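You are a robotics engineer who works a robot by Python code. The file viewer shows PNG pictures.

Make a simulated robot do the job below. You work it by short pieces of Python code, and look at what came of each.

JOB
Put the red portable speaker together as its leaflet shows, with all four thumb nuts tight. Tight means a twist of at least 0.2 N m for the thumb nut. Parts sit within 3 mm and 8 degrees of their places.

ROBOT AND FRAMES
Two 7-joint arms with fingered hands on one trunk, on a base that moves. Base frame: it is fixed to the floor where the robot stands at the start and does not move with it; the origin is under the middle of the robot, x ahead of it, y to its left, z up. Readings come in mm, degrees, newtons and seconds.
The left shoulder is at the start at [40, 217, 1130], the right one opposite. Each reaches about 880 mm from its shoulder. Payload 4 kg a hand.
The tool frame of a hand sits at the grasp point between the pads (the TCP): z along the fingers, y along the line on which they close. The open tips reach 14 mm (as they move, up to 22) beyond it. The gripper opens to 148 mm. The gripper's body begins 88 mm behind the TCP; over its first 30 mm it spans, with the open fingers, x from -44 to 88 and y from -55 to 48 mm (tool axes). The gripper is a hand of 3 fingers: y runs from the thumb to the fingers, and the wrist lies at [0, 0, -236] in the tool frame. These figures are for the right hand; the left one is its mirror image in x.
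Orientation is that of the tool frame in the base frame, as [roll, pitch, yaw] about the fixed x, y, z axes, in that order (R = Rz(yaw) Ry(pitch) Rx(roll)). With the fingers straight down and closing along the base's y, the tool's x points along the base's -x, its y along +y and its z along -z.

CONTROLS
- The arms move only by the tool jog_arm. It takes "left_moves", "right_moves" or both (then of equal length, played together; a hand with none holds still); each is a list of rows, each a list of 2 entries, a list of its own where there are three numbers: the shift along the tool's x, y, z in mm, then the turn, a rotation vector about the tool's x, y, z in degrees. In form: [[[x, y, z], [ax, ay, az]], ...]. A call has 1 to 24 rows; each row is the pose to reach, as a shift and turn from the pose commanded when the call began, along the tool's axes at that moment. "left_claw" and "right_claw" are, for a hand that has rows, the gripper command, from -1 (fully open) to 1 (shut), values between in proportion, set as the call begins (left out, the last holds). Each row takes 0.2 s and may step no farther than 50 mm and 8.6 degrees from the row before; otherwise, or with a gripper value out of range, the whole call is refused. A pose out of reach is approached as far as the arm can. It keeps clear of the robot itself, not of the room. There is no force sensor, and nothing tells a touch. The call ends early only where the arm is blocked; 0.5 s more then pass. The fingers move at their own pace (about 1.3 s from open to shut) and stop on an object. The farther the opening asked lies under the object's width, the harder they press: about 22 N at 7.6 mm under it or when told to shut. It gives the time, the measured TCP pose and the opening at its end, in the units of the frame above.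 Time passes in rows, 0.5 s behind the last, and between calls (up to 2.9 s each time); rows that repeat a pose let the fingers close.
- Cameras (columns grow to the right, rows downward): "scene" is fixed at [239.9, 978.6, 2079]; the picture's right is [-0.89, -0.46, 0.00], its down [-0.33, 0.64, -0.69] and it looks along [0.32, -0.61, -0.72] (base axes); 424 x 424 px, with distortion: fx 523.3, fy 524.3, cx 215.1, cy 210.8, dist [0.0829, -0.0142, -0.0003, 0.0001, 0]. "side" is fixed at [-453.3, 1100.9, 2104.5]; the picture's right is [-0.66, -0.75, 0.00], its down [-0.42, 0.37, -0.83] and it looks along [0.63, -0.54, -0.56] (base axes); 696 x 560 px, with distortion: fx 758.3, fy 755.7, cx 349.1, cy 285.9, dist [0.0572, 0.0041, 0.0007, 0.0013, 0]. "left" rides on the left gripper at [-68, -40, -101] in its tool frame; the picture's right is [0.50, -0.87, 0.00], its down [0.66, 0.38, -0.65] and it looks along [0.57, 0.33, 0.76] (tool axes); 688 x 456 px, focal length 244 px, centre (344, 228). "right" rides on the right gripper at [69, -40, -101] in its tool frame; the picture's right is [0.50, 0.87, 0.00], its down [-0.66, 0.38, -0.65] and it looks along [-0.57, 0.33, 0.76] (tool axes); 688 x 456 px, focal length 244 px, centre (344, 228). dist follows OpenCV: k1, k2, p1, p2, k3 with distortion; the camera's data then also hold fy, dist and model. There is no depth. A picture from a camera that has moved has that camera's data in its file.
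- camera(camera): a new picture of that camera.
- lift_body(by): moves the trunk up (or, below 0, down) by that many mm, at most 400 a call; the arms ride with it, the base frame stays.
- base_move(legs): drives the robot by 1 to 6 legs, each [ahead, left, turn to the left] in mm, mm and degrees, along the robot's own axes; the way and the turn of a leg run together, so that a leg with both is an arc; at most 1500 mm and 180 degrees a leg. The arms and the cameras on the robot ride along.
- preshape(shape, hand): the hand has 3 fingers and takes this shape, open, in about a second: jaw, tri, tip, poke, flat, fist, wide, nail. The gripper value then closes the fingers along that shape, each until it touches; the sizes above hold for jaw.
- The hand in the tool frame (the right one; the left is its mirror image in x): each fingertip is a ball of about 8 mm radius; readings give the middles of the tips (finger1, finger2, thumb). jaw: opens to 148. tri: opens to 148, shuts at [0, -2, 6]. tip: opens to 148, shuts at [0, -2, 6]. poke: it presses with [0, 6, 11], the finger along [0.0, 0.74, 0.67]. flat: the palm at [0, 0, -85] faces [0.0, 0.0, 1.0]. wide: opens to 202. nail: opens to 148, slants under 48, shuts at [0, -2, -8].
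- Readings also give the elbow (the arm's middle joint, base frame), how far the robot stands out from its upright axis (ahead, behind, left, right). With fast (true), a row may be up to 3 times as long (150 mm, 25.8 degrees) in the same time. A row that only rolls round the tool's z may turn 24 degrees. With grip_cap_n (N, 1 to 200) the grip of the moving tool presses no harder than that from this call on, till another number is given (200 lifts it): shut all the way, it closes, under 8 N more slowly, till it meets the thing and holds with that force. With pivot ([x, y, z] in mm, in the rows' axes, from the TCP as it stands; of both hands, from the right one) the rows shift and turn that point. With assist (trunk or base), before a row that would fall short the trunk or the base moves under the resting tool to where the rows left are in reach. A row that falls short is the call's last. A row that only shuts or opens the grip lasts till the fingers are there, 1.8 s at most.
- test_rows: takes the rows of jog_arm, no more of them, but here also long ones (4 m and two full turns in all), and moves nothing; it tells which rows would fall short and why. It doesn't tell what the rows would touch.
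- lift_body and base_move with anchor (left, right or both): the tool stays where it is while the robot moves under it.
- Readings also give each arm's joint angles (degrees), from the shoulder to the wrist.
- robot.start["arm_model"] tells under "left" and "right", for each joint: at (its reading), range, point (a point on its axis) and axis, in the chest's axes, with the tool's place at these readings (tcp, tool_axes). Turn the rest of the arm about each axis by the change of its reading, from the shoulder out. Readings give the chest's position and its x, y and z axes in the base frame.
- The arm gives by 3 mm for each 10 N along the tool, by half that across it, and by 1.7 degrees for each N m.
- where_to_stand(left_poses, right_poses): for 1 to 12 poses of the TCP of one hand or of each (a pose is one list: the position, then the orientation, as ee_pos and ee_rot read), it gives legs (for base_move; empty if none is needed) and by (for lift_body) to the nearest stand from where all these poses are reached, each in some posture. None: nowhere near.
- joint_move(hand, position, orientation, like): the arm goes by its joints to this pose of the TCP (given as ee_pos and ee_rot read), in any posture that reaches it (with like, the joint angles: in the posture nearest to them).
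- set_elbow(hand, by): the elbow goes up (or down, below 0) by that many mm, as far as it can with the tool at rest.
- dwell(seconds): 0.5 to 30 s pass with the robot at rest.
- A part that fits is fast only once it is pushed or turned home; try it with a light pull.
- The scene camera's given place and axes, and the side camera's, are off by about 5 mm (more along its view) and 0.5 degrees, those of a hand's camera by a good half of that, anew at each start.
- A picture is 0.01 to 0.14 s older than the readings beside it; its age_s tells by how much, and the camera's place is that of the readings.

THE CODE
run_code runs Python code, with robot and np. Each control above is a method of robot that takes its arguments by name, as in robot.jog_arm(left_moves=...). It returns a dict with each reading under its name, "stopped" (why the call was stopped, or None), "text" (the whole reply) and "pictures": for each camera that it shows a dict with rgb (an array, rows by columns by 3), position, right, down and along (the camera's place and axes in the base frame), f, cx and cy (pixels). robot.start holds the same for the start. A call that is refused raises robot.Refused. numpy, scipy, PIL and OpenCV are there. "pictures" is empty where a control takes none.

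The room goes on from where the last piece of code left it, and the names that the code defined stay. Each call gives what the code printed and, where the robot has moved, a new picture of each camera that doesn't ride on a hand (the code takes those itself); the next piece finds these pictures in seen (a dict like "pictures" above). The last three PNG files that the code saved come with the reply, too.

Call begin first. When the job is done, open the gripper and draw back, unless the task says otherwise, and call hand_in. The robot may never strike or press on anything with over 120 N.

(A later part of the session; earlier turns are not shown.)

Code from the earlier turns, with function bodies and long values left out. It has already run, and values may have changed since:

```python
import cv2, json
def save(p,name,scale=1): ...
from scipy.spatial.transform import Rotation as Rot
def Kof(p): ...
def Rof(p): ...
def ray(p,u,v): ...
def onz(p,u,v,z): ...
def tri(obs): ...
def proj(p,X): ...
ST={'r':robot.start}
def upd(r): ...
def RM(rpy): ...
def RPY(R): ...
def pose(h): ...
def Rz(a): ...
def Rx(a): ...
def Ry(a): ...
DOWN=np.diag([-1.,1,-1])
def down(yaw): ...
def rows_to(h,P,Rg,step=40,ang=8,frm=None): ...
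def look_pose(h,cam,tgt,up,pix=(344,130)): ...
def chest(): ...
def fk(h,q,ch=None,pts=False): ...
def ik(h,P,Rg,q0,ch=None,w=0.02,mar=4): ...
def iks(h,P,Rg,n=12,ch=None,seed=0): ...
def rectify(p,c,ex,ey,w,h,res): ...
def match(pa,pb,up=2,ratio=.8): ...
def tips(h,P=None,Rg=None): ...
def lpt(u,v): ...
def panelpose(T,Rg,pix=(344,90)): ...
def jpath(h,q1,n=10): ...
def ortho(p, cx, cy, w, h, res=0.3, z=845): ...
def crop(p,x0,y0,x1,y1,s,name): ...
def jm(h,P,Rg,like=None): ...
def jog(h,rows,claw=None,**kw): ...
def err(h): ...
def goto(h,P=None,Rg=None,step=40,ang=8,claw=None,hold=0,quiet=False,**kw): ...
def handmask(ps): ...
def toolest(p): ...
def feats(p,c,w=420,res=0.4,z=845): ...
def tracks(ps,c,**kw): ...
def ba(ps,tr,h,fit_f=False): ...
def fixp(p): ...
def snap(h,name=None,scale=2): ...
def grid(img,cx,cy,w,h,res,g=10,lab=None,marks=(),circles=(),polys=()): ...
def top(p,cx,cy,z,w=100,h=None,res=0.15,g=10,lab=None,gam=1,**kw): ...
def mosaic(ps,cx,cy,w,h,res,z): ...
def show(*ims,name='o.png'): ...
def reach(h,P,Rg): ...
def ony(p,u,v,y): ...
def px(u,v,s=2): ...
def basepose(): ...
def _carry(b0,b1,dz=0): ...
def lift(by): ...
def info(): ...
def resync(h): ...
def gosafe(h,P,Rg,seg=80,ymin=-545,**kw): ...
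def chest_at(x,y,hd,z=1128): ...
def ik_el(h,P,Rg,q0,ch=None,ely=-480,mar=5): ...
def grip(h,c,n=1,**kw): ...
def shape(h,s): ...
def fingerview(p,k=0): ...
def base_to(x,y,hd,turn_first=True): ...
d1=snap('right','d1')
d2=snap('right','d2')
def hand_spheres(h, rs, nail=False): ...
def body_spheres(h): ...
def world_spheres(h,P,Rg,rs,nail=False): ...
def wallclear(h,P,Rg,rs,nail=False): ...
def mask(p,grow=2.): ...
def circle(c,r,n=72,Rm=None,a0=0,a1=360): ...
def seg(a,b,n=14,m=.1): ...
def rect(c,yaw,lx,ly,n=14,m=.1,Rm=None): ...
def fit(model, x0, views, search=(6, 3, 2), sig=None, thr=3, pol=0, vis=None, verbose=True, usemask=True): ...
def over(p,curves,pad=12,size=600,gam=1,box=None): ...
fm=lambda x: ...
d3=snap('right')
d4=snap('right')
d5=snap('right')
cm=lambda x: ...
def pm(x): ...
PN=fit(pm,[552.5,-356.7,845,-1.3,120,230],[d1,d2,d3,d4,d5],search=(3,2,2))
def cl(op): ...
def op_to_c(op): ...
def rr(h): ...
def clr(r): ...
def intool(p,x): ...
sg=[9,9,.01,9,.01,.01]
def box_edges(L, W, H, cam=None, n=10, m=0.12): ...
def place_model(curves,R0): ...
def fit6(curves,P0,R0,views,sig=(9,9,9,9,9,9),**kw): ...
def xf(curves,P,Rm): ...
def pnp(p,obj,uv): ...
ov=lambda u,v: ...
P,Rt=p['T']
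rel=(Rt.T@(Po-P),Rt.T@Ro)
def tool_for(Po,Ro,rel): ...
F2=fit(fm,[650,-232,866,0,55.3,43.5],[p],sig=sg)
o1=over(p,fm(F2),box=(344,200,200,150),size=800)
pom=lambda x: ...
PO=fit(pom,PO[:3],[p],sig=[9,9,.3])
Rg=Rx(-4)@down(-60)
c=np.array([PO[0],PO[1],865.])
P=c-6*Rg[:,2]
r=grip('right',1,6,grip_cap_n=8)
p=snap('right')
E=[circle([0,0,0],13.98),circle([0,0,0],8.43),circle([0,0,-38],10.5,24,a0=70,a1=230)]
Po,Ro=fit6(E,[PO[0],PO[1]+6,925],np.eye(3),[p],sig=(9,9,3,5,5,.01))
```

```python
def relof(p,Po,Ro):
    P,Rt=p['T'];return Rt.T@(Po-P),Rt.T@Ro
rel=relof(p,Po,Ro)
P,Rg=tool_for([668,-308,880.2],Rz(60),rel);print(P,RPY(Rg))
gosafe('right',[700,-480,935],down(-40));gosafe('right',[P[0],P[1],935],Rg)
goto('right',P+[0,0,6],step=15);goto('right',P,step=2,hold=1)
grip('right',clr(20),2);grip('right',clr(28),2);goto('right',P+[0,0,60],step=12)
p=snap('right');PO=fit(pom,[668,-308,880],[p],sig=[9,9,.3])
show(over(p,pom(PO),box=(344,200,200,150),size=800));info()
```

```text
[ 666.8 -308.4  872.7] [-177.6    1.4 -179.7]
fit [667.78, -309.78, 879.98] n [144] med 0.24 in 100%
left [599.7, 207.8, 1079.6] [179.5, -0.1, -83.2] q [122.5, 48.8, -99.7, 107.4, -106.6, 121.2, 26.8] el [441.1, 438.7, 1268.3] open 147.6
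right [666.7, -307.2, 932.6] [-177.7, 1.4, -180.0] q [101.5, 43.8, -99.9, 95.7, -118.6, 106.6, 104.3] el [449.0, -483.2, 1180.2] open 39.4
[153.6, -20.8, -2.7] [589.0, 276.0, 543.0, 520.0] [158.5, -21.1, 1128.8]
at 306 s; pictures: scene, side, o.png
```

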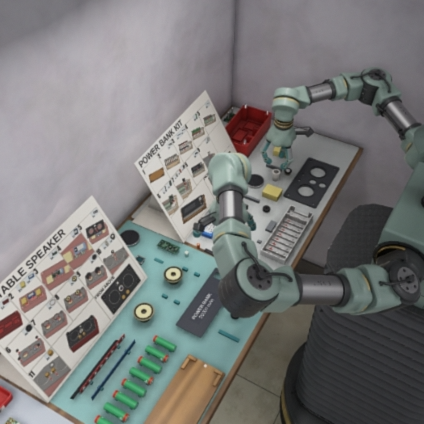

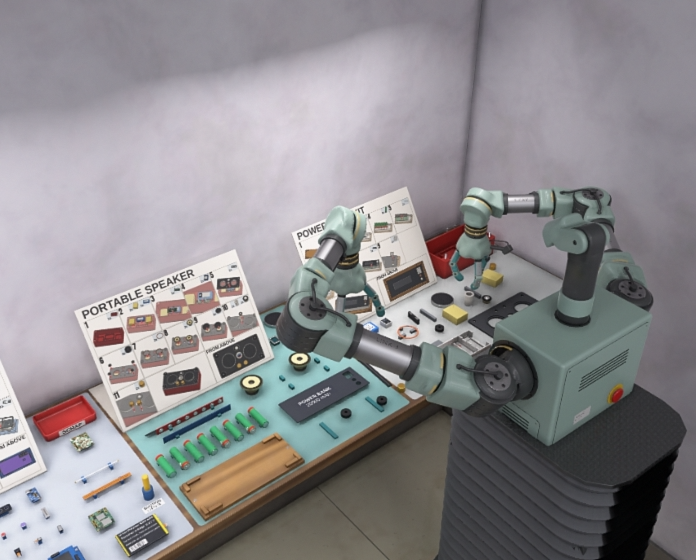

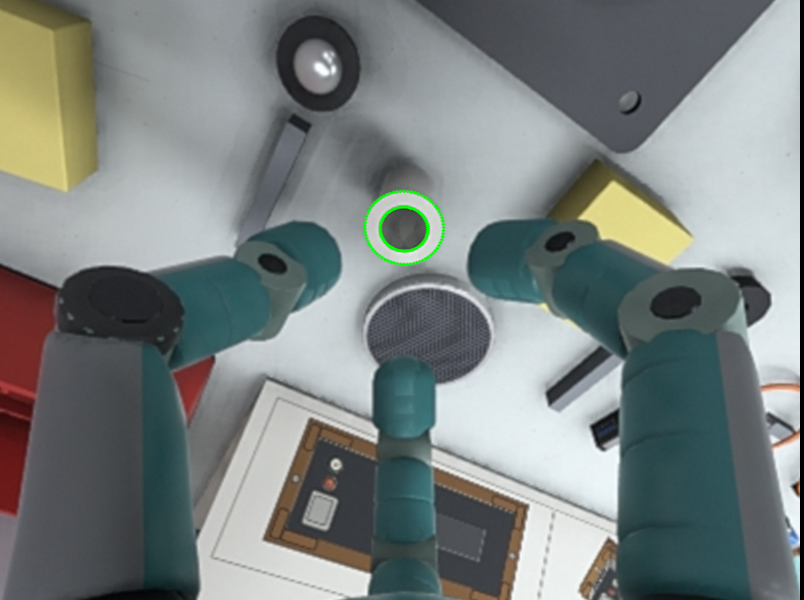

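```python
gosafe('right',[680,-280,950],down(60))
base_to(60,25,-6,turn_first=False)
def pan_curves(x,lev=None):
    # x: cx,cy,z,yaw,bigR,bigV,portU,portR,twU,twR,shU,shV,shR,stU,stV,stR
    Rm=Rz(x[3]);c=np.array(x[:3]);C=lambda u,v,r,n=24:circle(c+Rm@[u,v,0],r,n)
    return rect(c,x[3],120,230,20)+[C(0,x[5],x[4],48),C(0,-x[5],x[4],48),C(x[6],0,x[7]),C(x[8],0,x[9]),C(x[10],x[11],x[12],12),C(x[10],-x[11],x[12],12)]+[C(a*x[13],b*x[14],x[15],12) for a in(1,-1) for b in(1,-1)]
def near_vis(model,holes):
    # keep only the near side of holes (top edge is the silhouette there) and far side of outline
    def v(p,M,ci,x):
        cs=model(x);ok=np.ones(len(M),bool);cen=np.vstack(cs[:4]).mean(0)
        for i,c in enumerate(cs):
            m=ci==i;d=p['position']-M[m]
            if i in holes: n=M[m]-c[:-1].mean(0)
            else:
                n=cen-c.mean(0);n=np.tile(n,(m.sum(),1))
            n=n/np.linalg.norm(n,axis=1,keepdims=True)
            ok[m]=(n*d).sum(1)/np.linalg.norm(d,axis=1)>-0.05
        return ok
    return v
gosafe('right',[575,-357,905],down(88.7),claw=clr(48));g1=snap('right')
PF=fit(pan_curves,[*PN[:4],25,55,-3,11.5,-38,11.5,40,17,4.5,45,100,3.6],[d1,d2,d3,d4,d5,g1],search=(2,2,1.5),vis=near_vis(pan_curves,range(4,14)))
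show(over(g1,pan_curves(PF),box=(344,180,300,180),size=1500,gam=.7))
```

```text
base [58.9 25.  -6.5] out [606.0, 276.0, 543.0, 499.0] err [ 0.8  3.7 -0.1] [3.9 4.3 1.7]
fit [551.93, -356.76, 845.55, -1.26, 25.25, 54.89, -3.12, 11.38, -37.94, 11.25, 40.1, 17.03, 4.25, 44.87, 99.74, 3.48] n [156, 72, 78, 133, 154, 143] med 0.24 in 95%
at 314 s; pictures: scene, side, o.png
```

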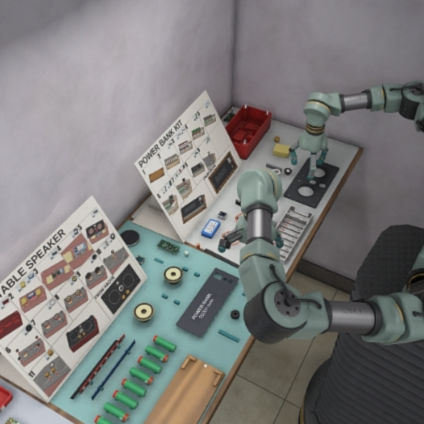

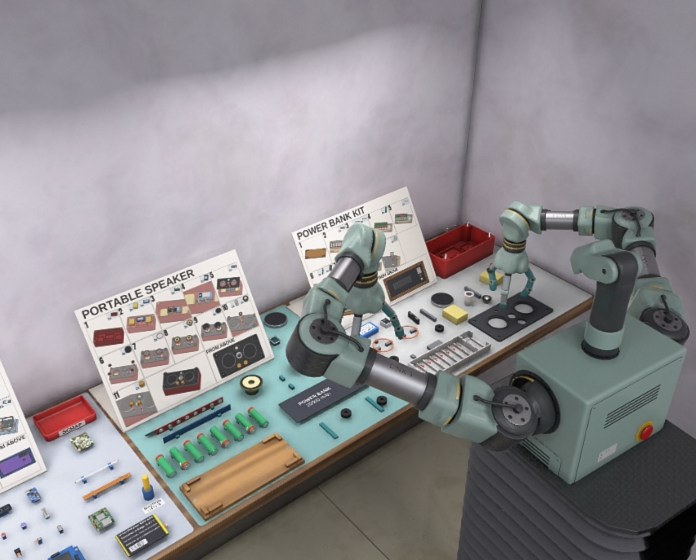

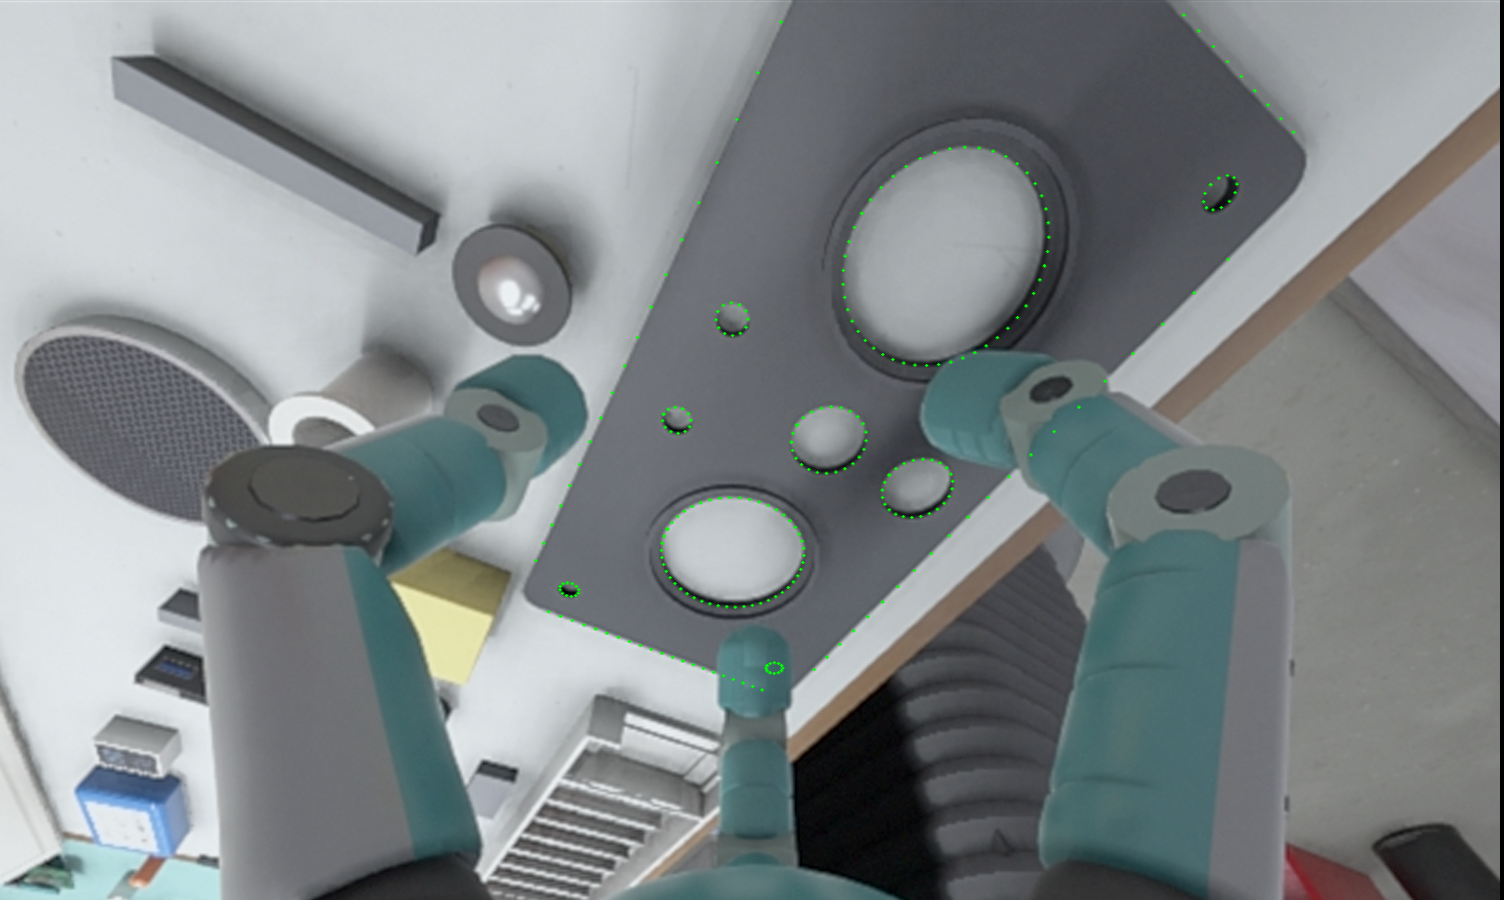

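```python
PAN=lambda n=1:rect([0,0,0],0,120,230,20)+[circle([0,55,0],25.25,48),circle([0,-55,0],25.25,48),circle([-3,0,0],11.4,24),circle([-38,0,0],11.25,24),circle([40,17,0],4.25,12),circle([40,-17,0],4.25,12)]+[circle([a*45,b*100,0],3.5,12) for a in(1,-1) for b in(1,-1)]
def fitpan(P0,R0,views,sig,**kw):
    m=place_model(PAN(),R0);return fit6(PAN(),P0,R0,views,sig=sig,vis=near_vis(m,range(4,14)),**kw)
Pp=np.array([PF[0],PF[1],845.7]);Rp=Rz(PF[3])
Rg=down(PF[3]+30);P=Pp+Rp@[-24,0,0];P[2]=856
gosafe('right',P+[0,0,30],Rg,claw=clr(49));p=snap('right');Pp,Rp=fitpan(Pp,Rp,[p],(5,5,.5,.01,.01,3),search=(3,2))
P=Pp+Rp@[-24,0,0];P[2]=855.5
goto('right',P+[0,0,6],step=10);goto('right',P,step=2,hold=1);print(err('right'),ST['r']['right_fingertips'])
r=grip('right',1,6,grip_cap_n=12);print(r['right_opening'],r['right_fingertips'],err('right'))
goto('right',P+[0,0,15],step=3,hold=1);p=snap('right');print(ST['r']['right_opening'],ST['r']['right_fingertips'])
show(over(p,xf(PAN(),Pp+[0,0,15],Rp),box=(344,180,344,180),size=1500,gam=.7))
```

```text
fit [552.36, -356.6, 844.81, 0.0, -0.0, -0.13] n [145] med 0.13 in 97%
(array([-0.7, -0.5,  1.2]), array([0. , 0.1, 0.1])) [[41.8, 25.4, 6.2], [-41.9, 23.6, 6.3], [0.6, -49.5, 5.8]]
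57.4 [[30.8, 17.3, 5.5], [-30.9, 18.4, 6.1], [-0.7, -33.9, 5.2]] (array([-1. ,  0.2,  3. ]), array([-0. , -0.1, -0.1]))
49.3 [[16.7, 10.7, 1.0], [-22.0, 19.2, 4.4], [-0.4, -32.1, 4.9]]
at 322 s; pictures: scene, side, o.png
```

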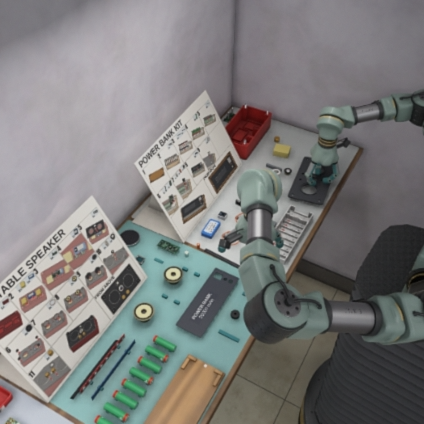

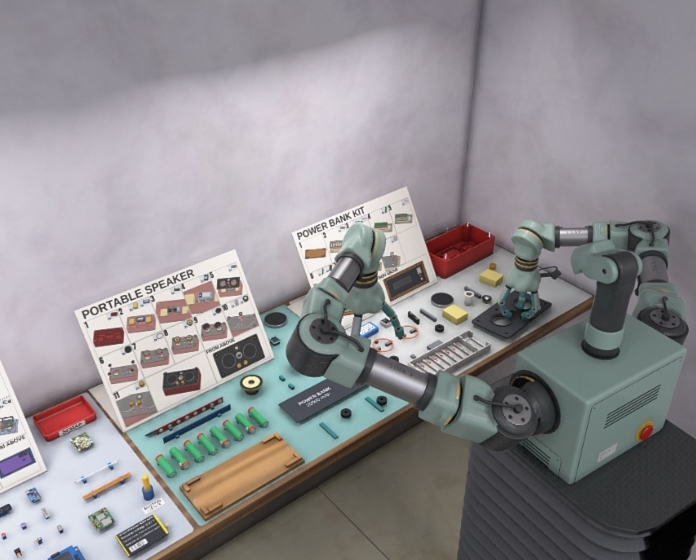

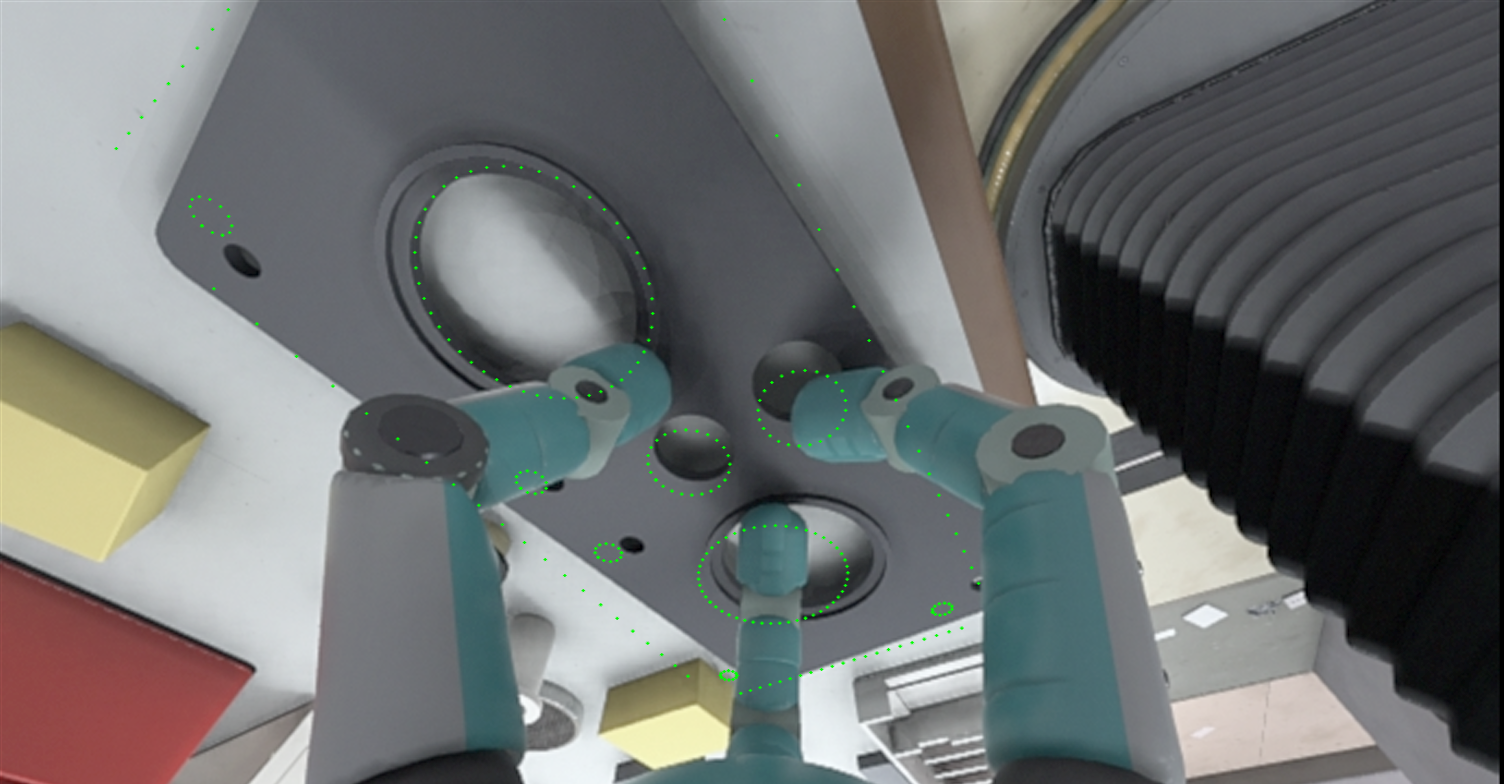

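```python
Pq,Rq=fitpan(Pp+[-5,3,6],Rp,[p],(9,9,9,9,9,9),search=(10,6,3,2));print(Pq,RPY(Rq))
o1=over(p,xf(PAN(),Pq,Rq),box=(344,180,344,180),size=950,gam=.7)
goto('right',P+[0,0,3],step=3,hold=1);grip('right',clr(46),2);goto('right',P+[0,0,30],step=8)
p=snap('right');Pp,Rp=fitpan(Pp,Rp,[p],(9,9,.01,.01,.01,5),search=(10,6,3,2))
show(o1,over(p,xf(PAN(),Pp,Rp),box=(344,180,344,180),size=950,gam=.7))
```

```text
fit [547.46, -356.72, 856.83, 0.71, 0.86, 5.67] n [81] med 0.34 in 74%
[ 547.5 -356.7  856.8] [0.7 0.8 4.3]
fit [550.06, -357.89, 844.81, 0.0, -0.0, 8.95] n [125] med 0.28 in 95%
at 325 s; pictures: scene, side, o.png
```

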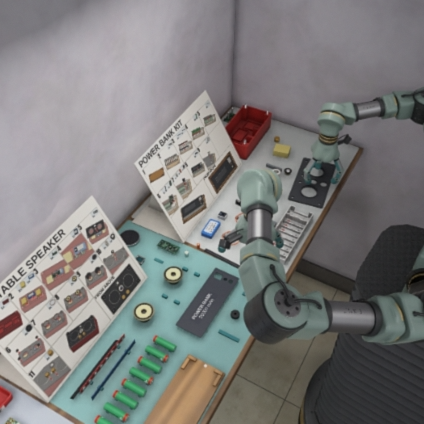

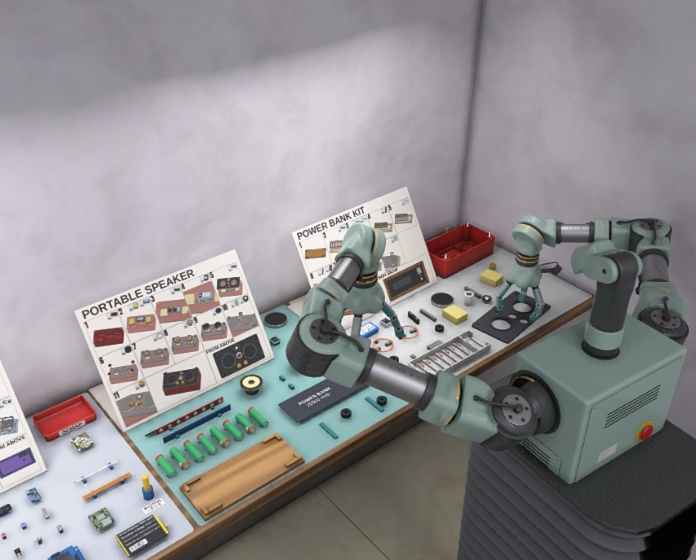

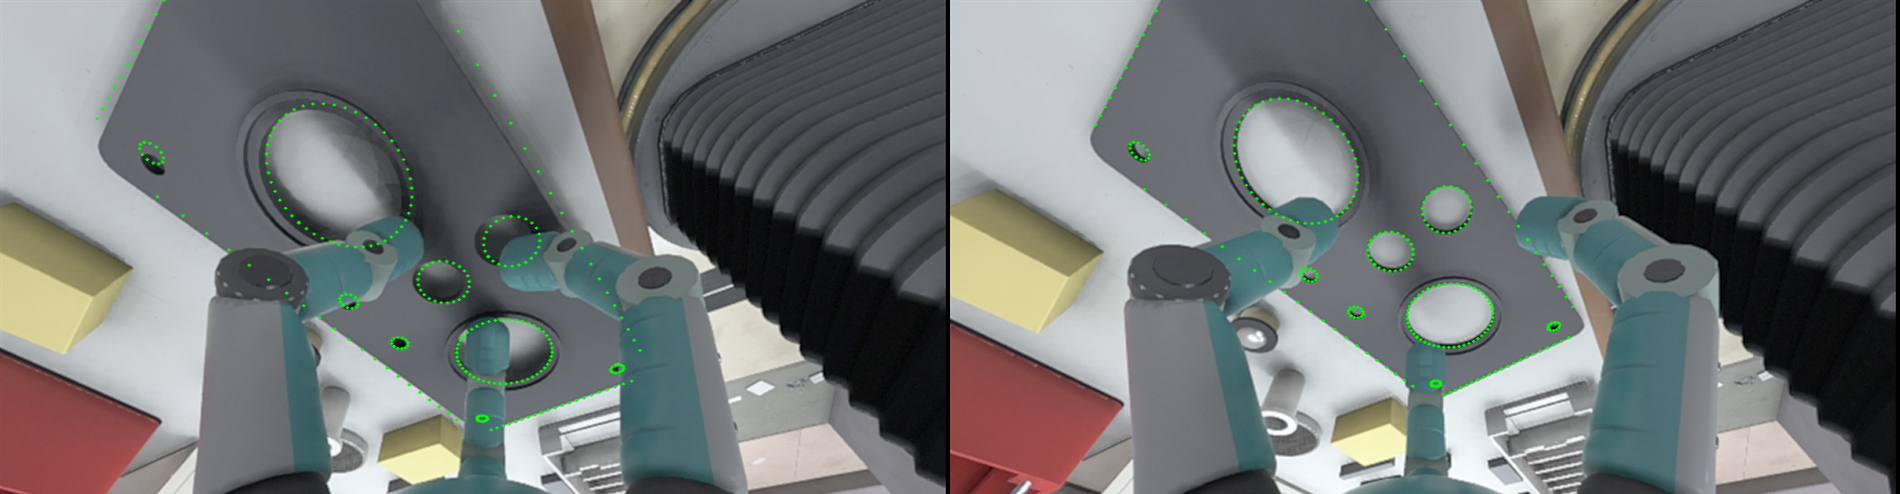

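```python
yw=RPY(Rp)[2];Rg=down(yw+30);P=Pp+Rp@[-24,0,0];P[2]=855
goto('right',P+[0,0,20],Rg,claw=clr(49));goto('right',P+[0,0,5],step=10);goto('right',P,step=2,hold=1);print(err('right'),ST['r']['right_fingertips'])
for r_ in (45,42,40,38):
    r=grip('right',clr(r_),2,grip_cap_n=4);print(r_,r['right_opening'],rr('right'),err('right')[0])
p=snap('right');Pq,Rq=fitpan(Pp,Rp,[p],(5,5,2,1,1,5),search=(4,3,2));print(Rp.T@(Pq-Pp))
o1=over(p,xf(PAN(),Pq,Rq),box=(344,180,200,150),size=1200,gam=.7);show(o1)
```

```text
(array([ 0.3, -1.2,  0.6]), array([-0.2, -0.1, -0.1])) [[42.3, 24.5, 6.3], [-41.2, 23.4, 5.2], [0.2, -48.9, 5.8]]
45 73.7 (array([44.9, 46.1, 45.5]), array([5.7, 6. , 4.9])) [ 0.5 -1.3  0.6]
42 68.4 (array([43.5, 41.4, 42.4]), array([6.3, 6.6, 5.9])) [ 0.5 -1.2  0.7]
40 64.4 (array([41.2, 40.7, 40.1]), array([6.7, 5.5, 5.8])) [ 0.6 -0.8  0.5]
38 62.8 (array([38.8, 37.6, 38.8]), array([5.7, 5.1, 6.2])) [1.1 0.4 0.9]
fit [551.75, -357.97, 845.56, 0.1, -0.21, 0.16] n [126] med 0.10 in 99%
[ 1.7 -0.3  0.7]
at 332 s; pictures: scene, side, o.png
```

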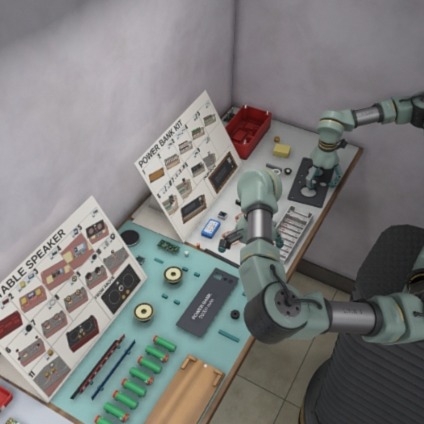

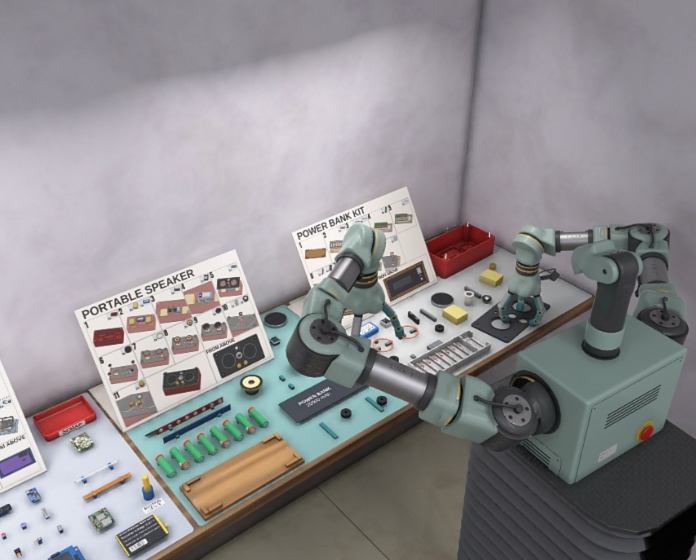

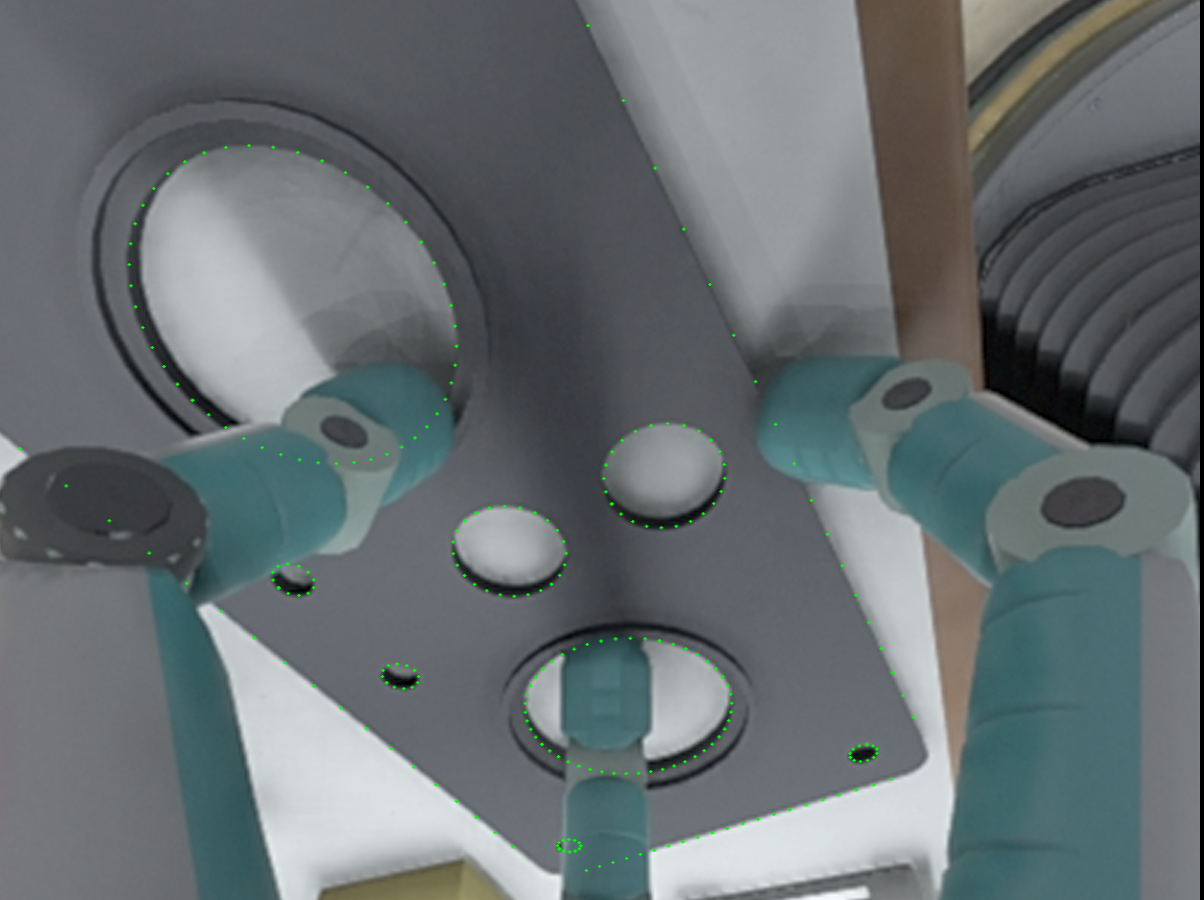

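```python
grip('right',clr(49),2)
for z in (857,856,855,854,853,852,851,850):
    goto('right',[P[0],P[1],z],step=2,hold=1,quiet=True);p=snap('right')
    Pq,Rq=fitpan(Pq,Rq,[p],(5,5,5,.2,.2,5),search=(2,2),verbose=False)
    rl=relof(p,Pq,Rq)[0];print(z,np.round(rl,2).tolist(),'panel z if cmd',round(z-rl[2],2),err('right')[0],rr('right'))
goto('right',[P[0],P[1],856],step=2)
```

```text
857 [-21.72, -13.14, 10.28] panel z if cmd 846.72 [ 0.8  0.4 -0.8] (array([49.5, 49.2, 49.2]), array([5.8, 6.3, 5.4]))
856 [-21.99, -12.44, 10.04] panel z if cmd 845.96 [-0.3 -1.3 -0.6] (array([49.5, 49.2, 49.2]), array([5.8, 6.3, 5.4]))
855 [-21.85, -12.88, 9.8] panel z if cmd 845.2 [-0.5 -0.9  0.1] (array([49.5, 49.2, 49.2]), array([5.8, 6.3, 5.4]))
854 [-21.65, -13.03, 9.67] panel z if cmd 844.33 [ 1.  -0.6  0.1] (array([49.5, 48.2, 49.2]), array([5.8, 5.7, 5.4]))
853 [-21.51, -13.3, 9.47] panel z if cmd 843.53 [ 0.9 -0.3  0.9] (array([49.5, 48.2, 49.2]), array([6.6, 5.7, 5.4]))
852 [-21.31, -13.13, 9.52] panel z if cmd 842.48 [ 1.2 -0.4  2. ] (array([49.7, 48.2, 49.2]), array([5.8, 5.7, 5.4]))
851 [-21.47, -13.4, 9.28] panel z if cmd 841.72 [ 0.9 -0.2  2.9] (array([49.2, 48.2, 49.2]), array([5.9, 5.7, 5.4]))
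850 [-21.31, -13.63, 9.11] panel z if cmd 840.89 [0.2 1.3 4.1] (array([49.2, 48.2, 49.2]), array([5.9, 5.7, 5.4]))
at 340 s; pictures: scene, side
```

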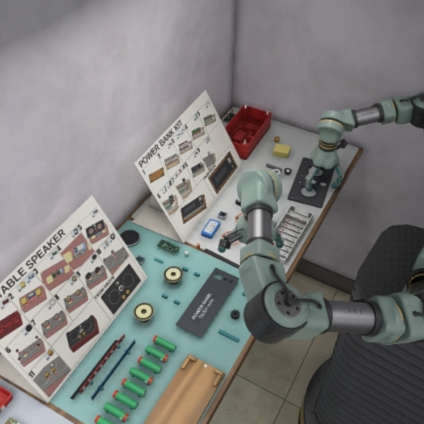

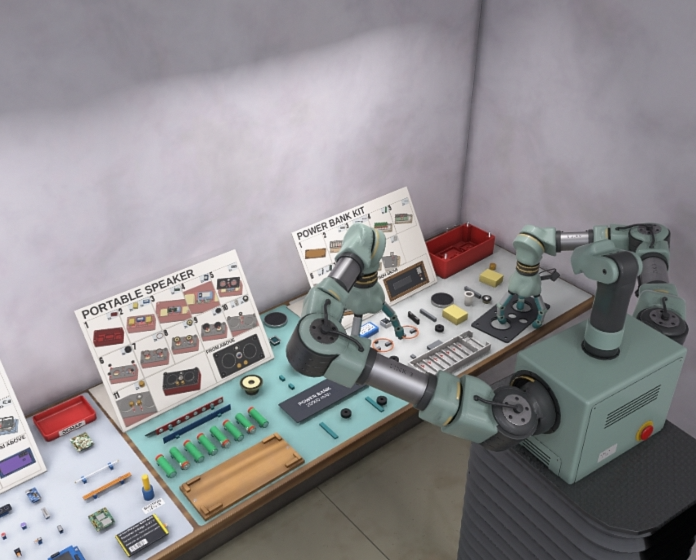

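```python
goto('right',[P[0],P[1],855.5],step=2)
r=grip('right',1,8,grip_cap_n=4);print(r['right_opening'],r['right_fingertips'],err('right')[0])
for z in (855.5,858,862):
    goto('right',[P[0],P[1],z],step=1,hold=2,quiet=True);p=snap('right')
    Pq,Rq=fitpan(Pq,Rq,[p],(5,5,5,3,3,5),search=(5,3,2))
    rl=relof(p,Pq,Rq)[0];print(z,np.round(rl,2).tolist(),RPY(Rq),rr('right'))
show(over(p,xf(PAN(),Pq,Rq),box=(344,180,200,150),size=1000,gam=.7))
```

```text
57.7 [[30.2, 17.7, 5.2], [-33.0, 18.6, 6.4], [-0.4, -36.5, 5.3]] [-1.2  0.   2.1]
fit [551.38, -356.96, 844.61, 0.1, 0.06, -0.39] n [125] med 0.13 in 98%
855.5 [-22.31, -12.37, 11.63] [ 0.2 -0.2  7.4] (array([35. , 37.9, 36.5]), array([5.2, 6.4, 5.3]))
fit [551.51, -356.99, 845.01, -0.14, 0.02, -0.45] n [124] med 0.12 in 98%
858 [-22.2, -12.61, 13.25] [ 0.1 -0.1  7. ] (array([34.8, 37.9, 34.3]), array([5.9, 6.4, 5.5]))
fit [550.05, -358.21, 844.97, 0.07, -0.01, 0.78] n [117] med 0.11 in 97%
862 [-20.69, -12.29, 16.45] [ 0.1 -0.2  7.7] (array([27.5, 33.4, 31.4]), array([4.7, 5. , 6.1]))
at 347 s; pictures: scene, side, o.png
```

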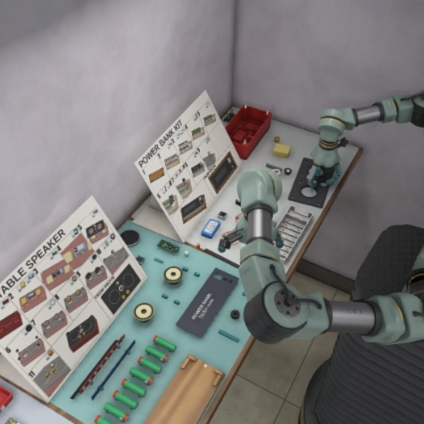

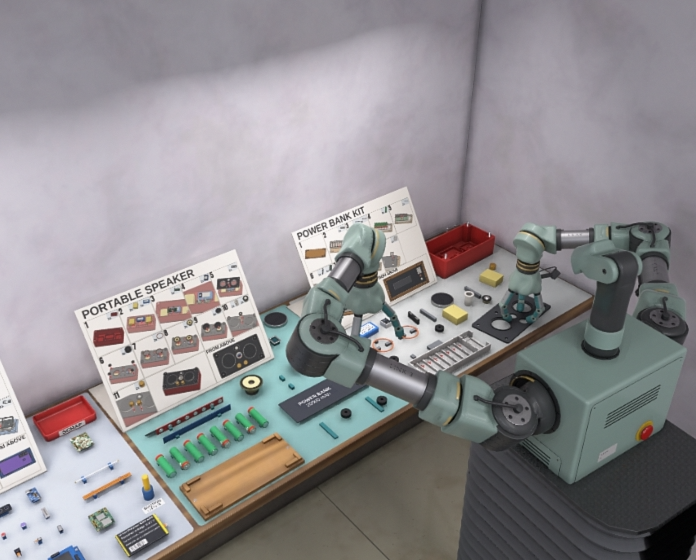

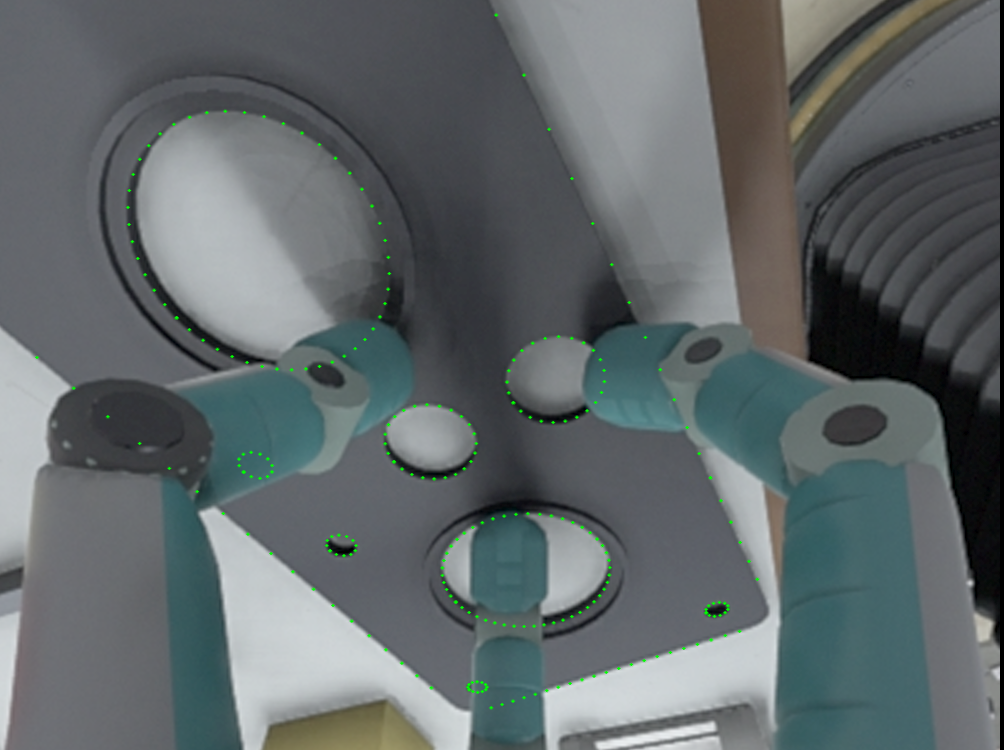

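```python
grip('right',clr(47),2);p=snap('right');Pp,Rp=fitpan([Pq[0],Pq[1],845.5],Rz(RPY(Rq)[2]),[p],(5,5,.5,.01,.01,5),search=(4,3,2))
yw=RPY(Rp)[2];Rg=down(yw+30);P=Pp+Rp@[-20,0,0];P[2]=854
goto('right',P+[0,0,10],Rg);goto('right',P,step=2,hold=1)
r=grip('right',1,8,grip_cap_n=16);print(r['right_opening'],r['right_fingertips'],err('right')[0])
Pq,Rq=Pp,Rp
for z in (854,858,861,864,867):
    goto('right',[P[0],P[1],z],step=1.5,hold=2,quiet=True);p=snap('right')
    Pq,Rq=fitpan(Pq,Rq,[p],(5,5,5,5,5,5),search=(8,5,3,2))
    rl=relof(p,Pq,Rq)[0];print(z,np.round(rl,2).tolist(),RPY(Rq),ST['r']['right_fingertips'])
show(over(p,xf(PAN(),Pq,Rq),box=(344,180,300,180),size=1400,gam=.7))
```

```text
fit [549.9, -357.83, 844.99, 0.0, -0.0, 0.03] n [140] med 0.15 in 96%
58.1 [[32.7, 20.5, 4.9], [-30.7, 20.1, 5.4], [0.7, -34.4, 4.3]] [-0.7 -0.3  3.5]
fit [553.16, -356.46, 845.42, 0.16, -0.18, -0.06] n [127] med 0.11 in 98%
854 [-20.19, -11.22, 12.38] [ 0.1 -0.2  7.7] [[31.0, 19.6, 4.9], [-29.2, 20.3, 6.0], [0.7, -34.4, 4.3]]
fit [548.34, -358.04, 844.54, -0.12, 0.01, 5.16] n [106] med 0.09 in 99%
858 [-15.78, -9.26, 14.07] [ 0.  -0.2 12.9] [[13.6, 7.0, 0.2], [-21.8, 19.7, 4.0], [-0.2, -29.7, 4.7]]
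fit [544.07, -358.72, 846.26, 0.48, -1.32, 4.42] n [74] med 0.39 in 77%
861 [-12.06, -7.72, 14.68] [ 0.1 -1.6 17.3] [[14.5, 8.2, -0.4], [-19.1, 19.4, 2.4], [-0.6, -30.3, 4.4]]
fit [544.34, -359.0, 849.15, 0.23, -0.42, 0.09] n [72] med 0.46 in 72%
864 [-12.16, -7.39, 14.97] [ 0.2 -2.  17.4] [[14.5, 8.2, -0.4], [-19.1, 19.4, 2.4], [-0.6, -30.3, 4.4]]
fit [544.08, -358.77, 851.96, 0.63, -0.78, -0.88] n [74] med 0.44 in 68%
867 [-12.09, -7.68, 15.51] [ 0.6 -3.  16.5] [[14.5, 8.2, -0.4], [-19.1, 19.4, 2.4], [-0.6, -30.3, 4.4]]
at 357 s; pictures: scene, side, o.png
```

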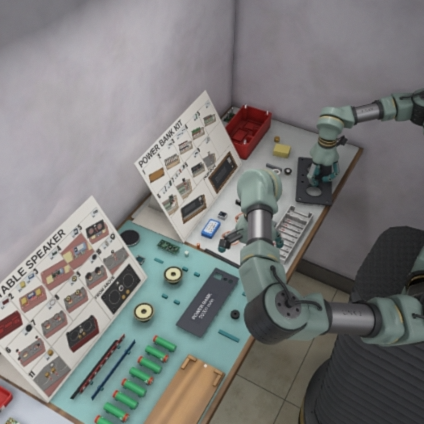

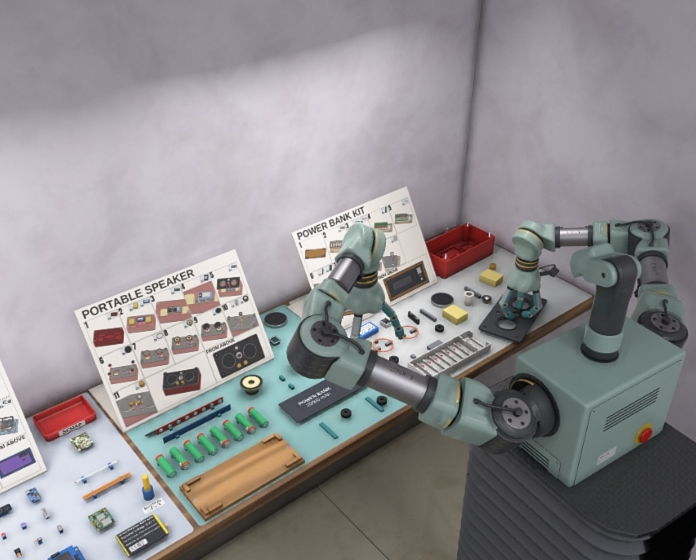

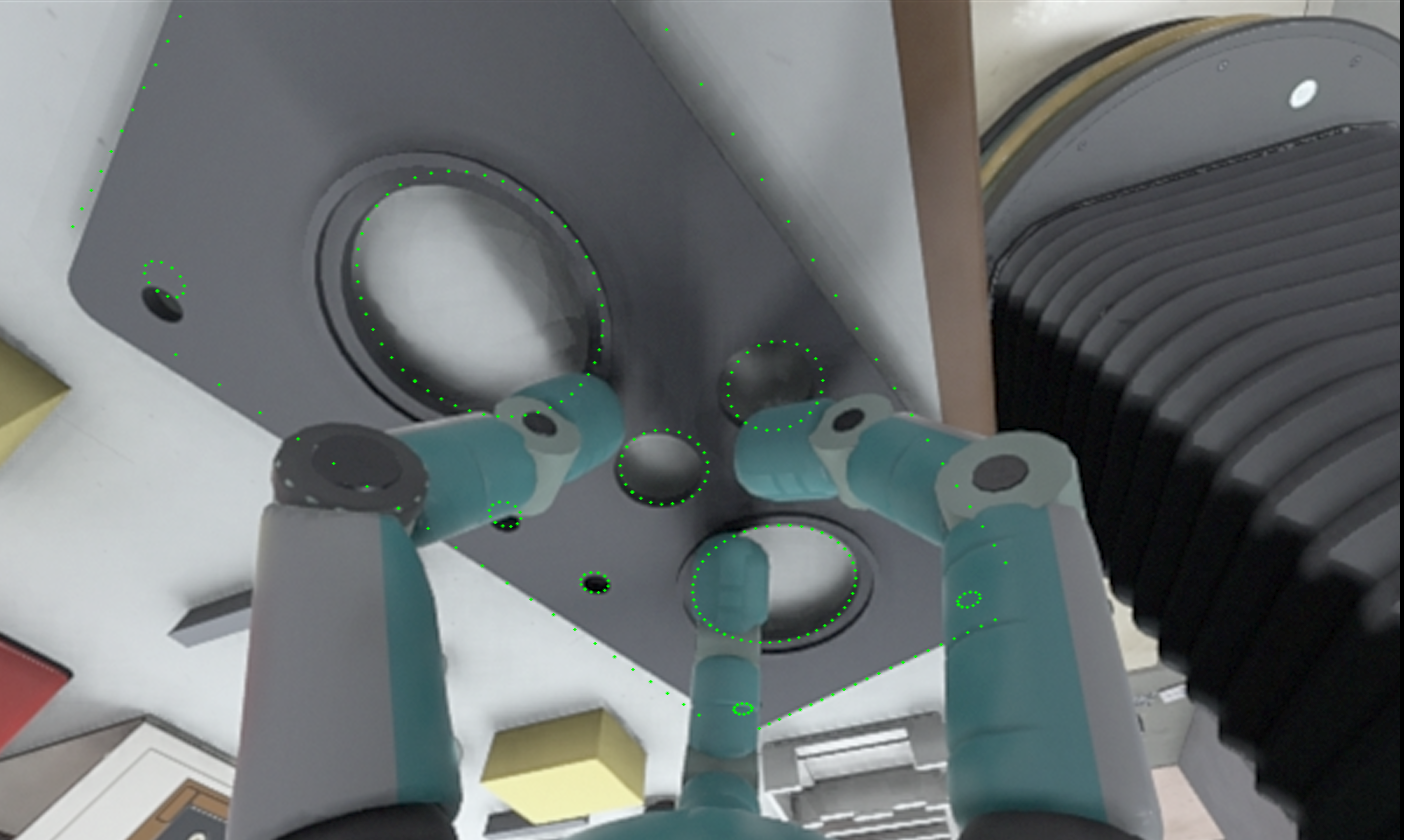

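```python
ov=lambda u,v:(344-300+u*600/1400,v*600/1400)
Po,Ro=pnp(p,[(45,-100,0),(40,17,0),(-3,0,0),(-38,0,0),(0,55,0),(0,-55,0),(40,-17,0)],[ov(162,303),ov(595,583),ov(661,470),ov(768,385),ov(778,588),ov(470,308),ov(506,519)])
print(Po,RPY(Ro))
Po,Ro=fitpan(Po,Ro,[p],(9,9,9,9,9,9),search=(4,3,2));print(Po,RPY(Ro),relof(p,Po,Ro)[0])
print([(Ro.T@(t-Po)).round(1) for t in tips('right')])
show(over(p,xf(PAN(),Po,Ro),box=(344,180,300,180),size=1000,gam=.7),over(p,[],box=(344,210,90,90),size=800,gam=.7) if 0 else over(p,[np.array([Po])],box=(344,210,90,90),size=800,gam=.7))
```

```text
[ 544.6 -359.9  853.5] [ 1.1 -1.6 19.2]
fit [545.51, -359.03, 853.0, -0.97, 0.62, -0.04] n [100] med 0.13 in 94%
[ 545.5 -359.   853. ] [ 0.4 -0.7 19.2] [-13.1  -8.8  14.5]
[array([-31.9,   8.1,  16. ]), array([-3.5, 29.3, 12.7]), array([ -5.5, -23.7,  11. ])]
at 357 s; pictures: o.png
```

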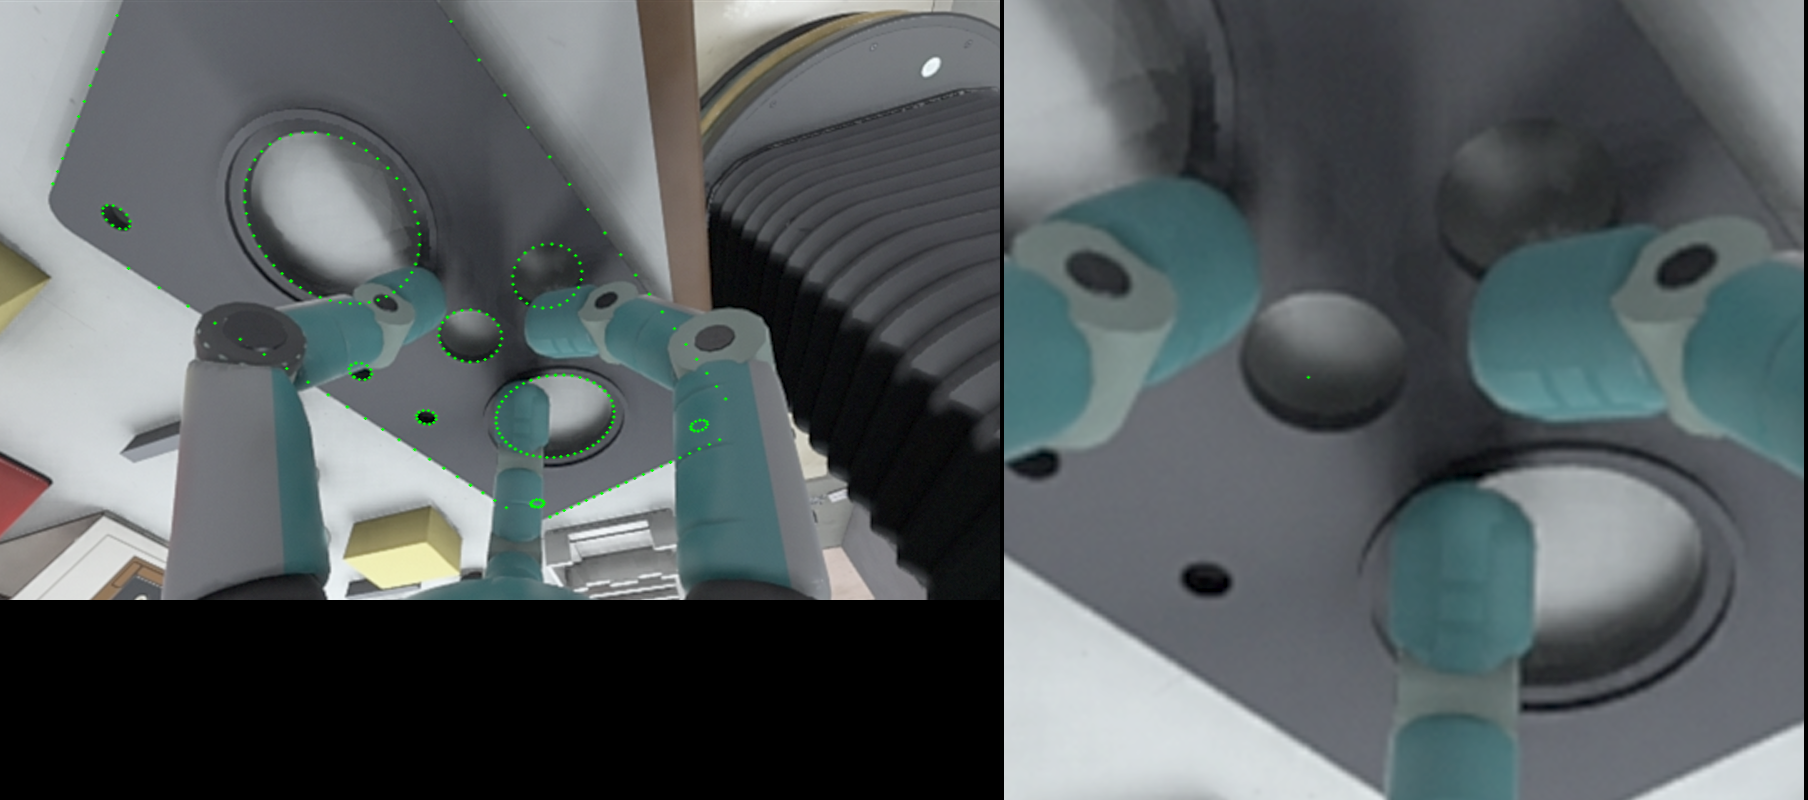

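```python
rel=relof(p,Po,Ro)
def chkpan():
    global rel
    p=snap('right');P,Rt=p['T'];Po,Ro=fitpan(P+Rt@rel[0],Rt@rel[1],[p],(9,9,9,9,9,9),search=(6,3,2),verbose=False)
    rel=relof(p,Po,Ro);print(Po,RPY(Ro),'rel',rel[0],RPY(DOWN@rel[1]),ST['r']['right_elbow']);return p,Po,Ro
for c,yw in [([542,-420],19),([538,-478],15),([538,-478],-35),([538,-478],-90),([565,-520],-91),([590,-550],-91)]:
    P,Rg=tool_for([*c,852],Rz(yw),rel)
    if not gosafe('right',P,Rg,step=15,ang=5): break
    p,Po,Ro=chkpan()
    if rel[0][2]>17.5: break
show(over(p,xf(PAN(),Po,Ro),box=(344,200,344,200),size=1200,gam=.7))
```

```text
[ 542.7 -419.3  851.8] [ 0.1 -0.  19.3] rel [-12.9  -8.7  14.5] [  0.4  -0.6 -18.2] [265.8, -508.6, 1151.7]
[ 537.9 -477.8  851.6] [ 0.2  0.4 15. ] rel [-12.8  -8.7  14.5] [  0.5  -0.3 -18.2] [247.4, -519.8, 1149.3]
[ 537.6 -478.2  851.6] [ -0.2   0.3 -34.9] rel [-12.7  -8.7  14.5] [  0.6  -0.1 -18. ] [253.1, -515.0, 1139.0]
[ 538.3 -477.8  852. ] [ -0.    0.2 -89.8] rel [-12.7  -8.7  14.5] [  0.6   0.2 -18. ] [266.4, -509.5, 1129.1]
[ 564.9 -519.8  851.4] [ -0.2   0.1 -90.8] rel [-12.6  -8.6  14.5] [  0.5   0.3 -17.9] [289.1, -493.8, 1126.8]
[ 590.1 -549.6  851.9] [ -0.1   0.1 -90.8] rel [-12.6  -8.6  14.6] [  0.6   0.4 -17.9] [320.9, -465.2, 1123.7]
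at 368 s; pictures: scene, side, o.png
```

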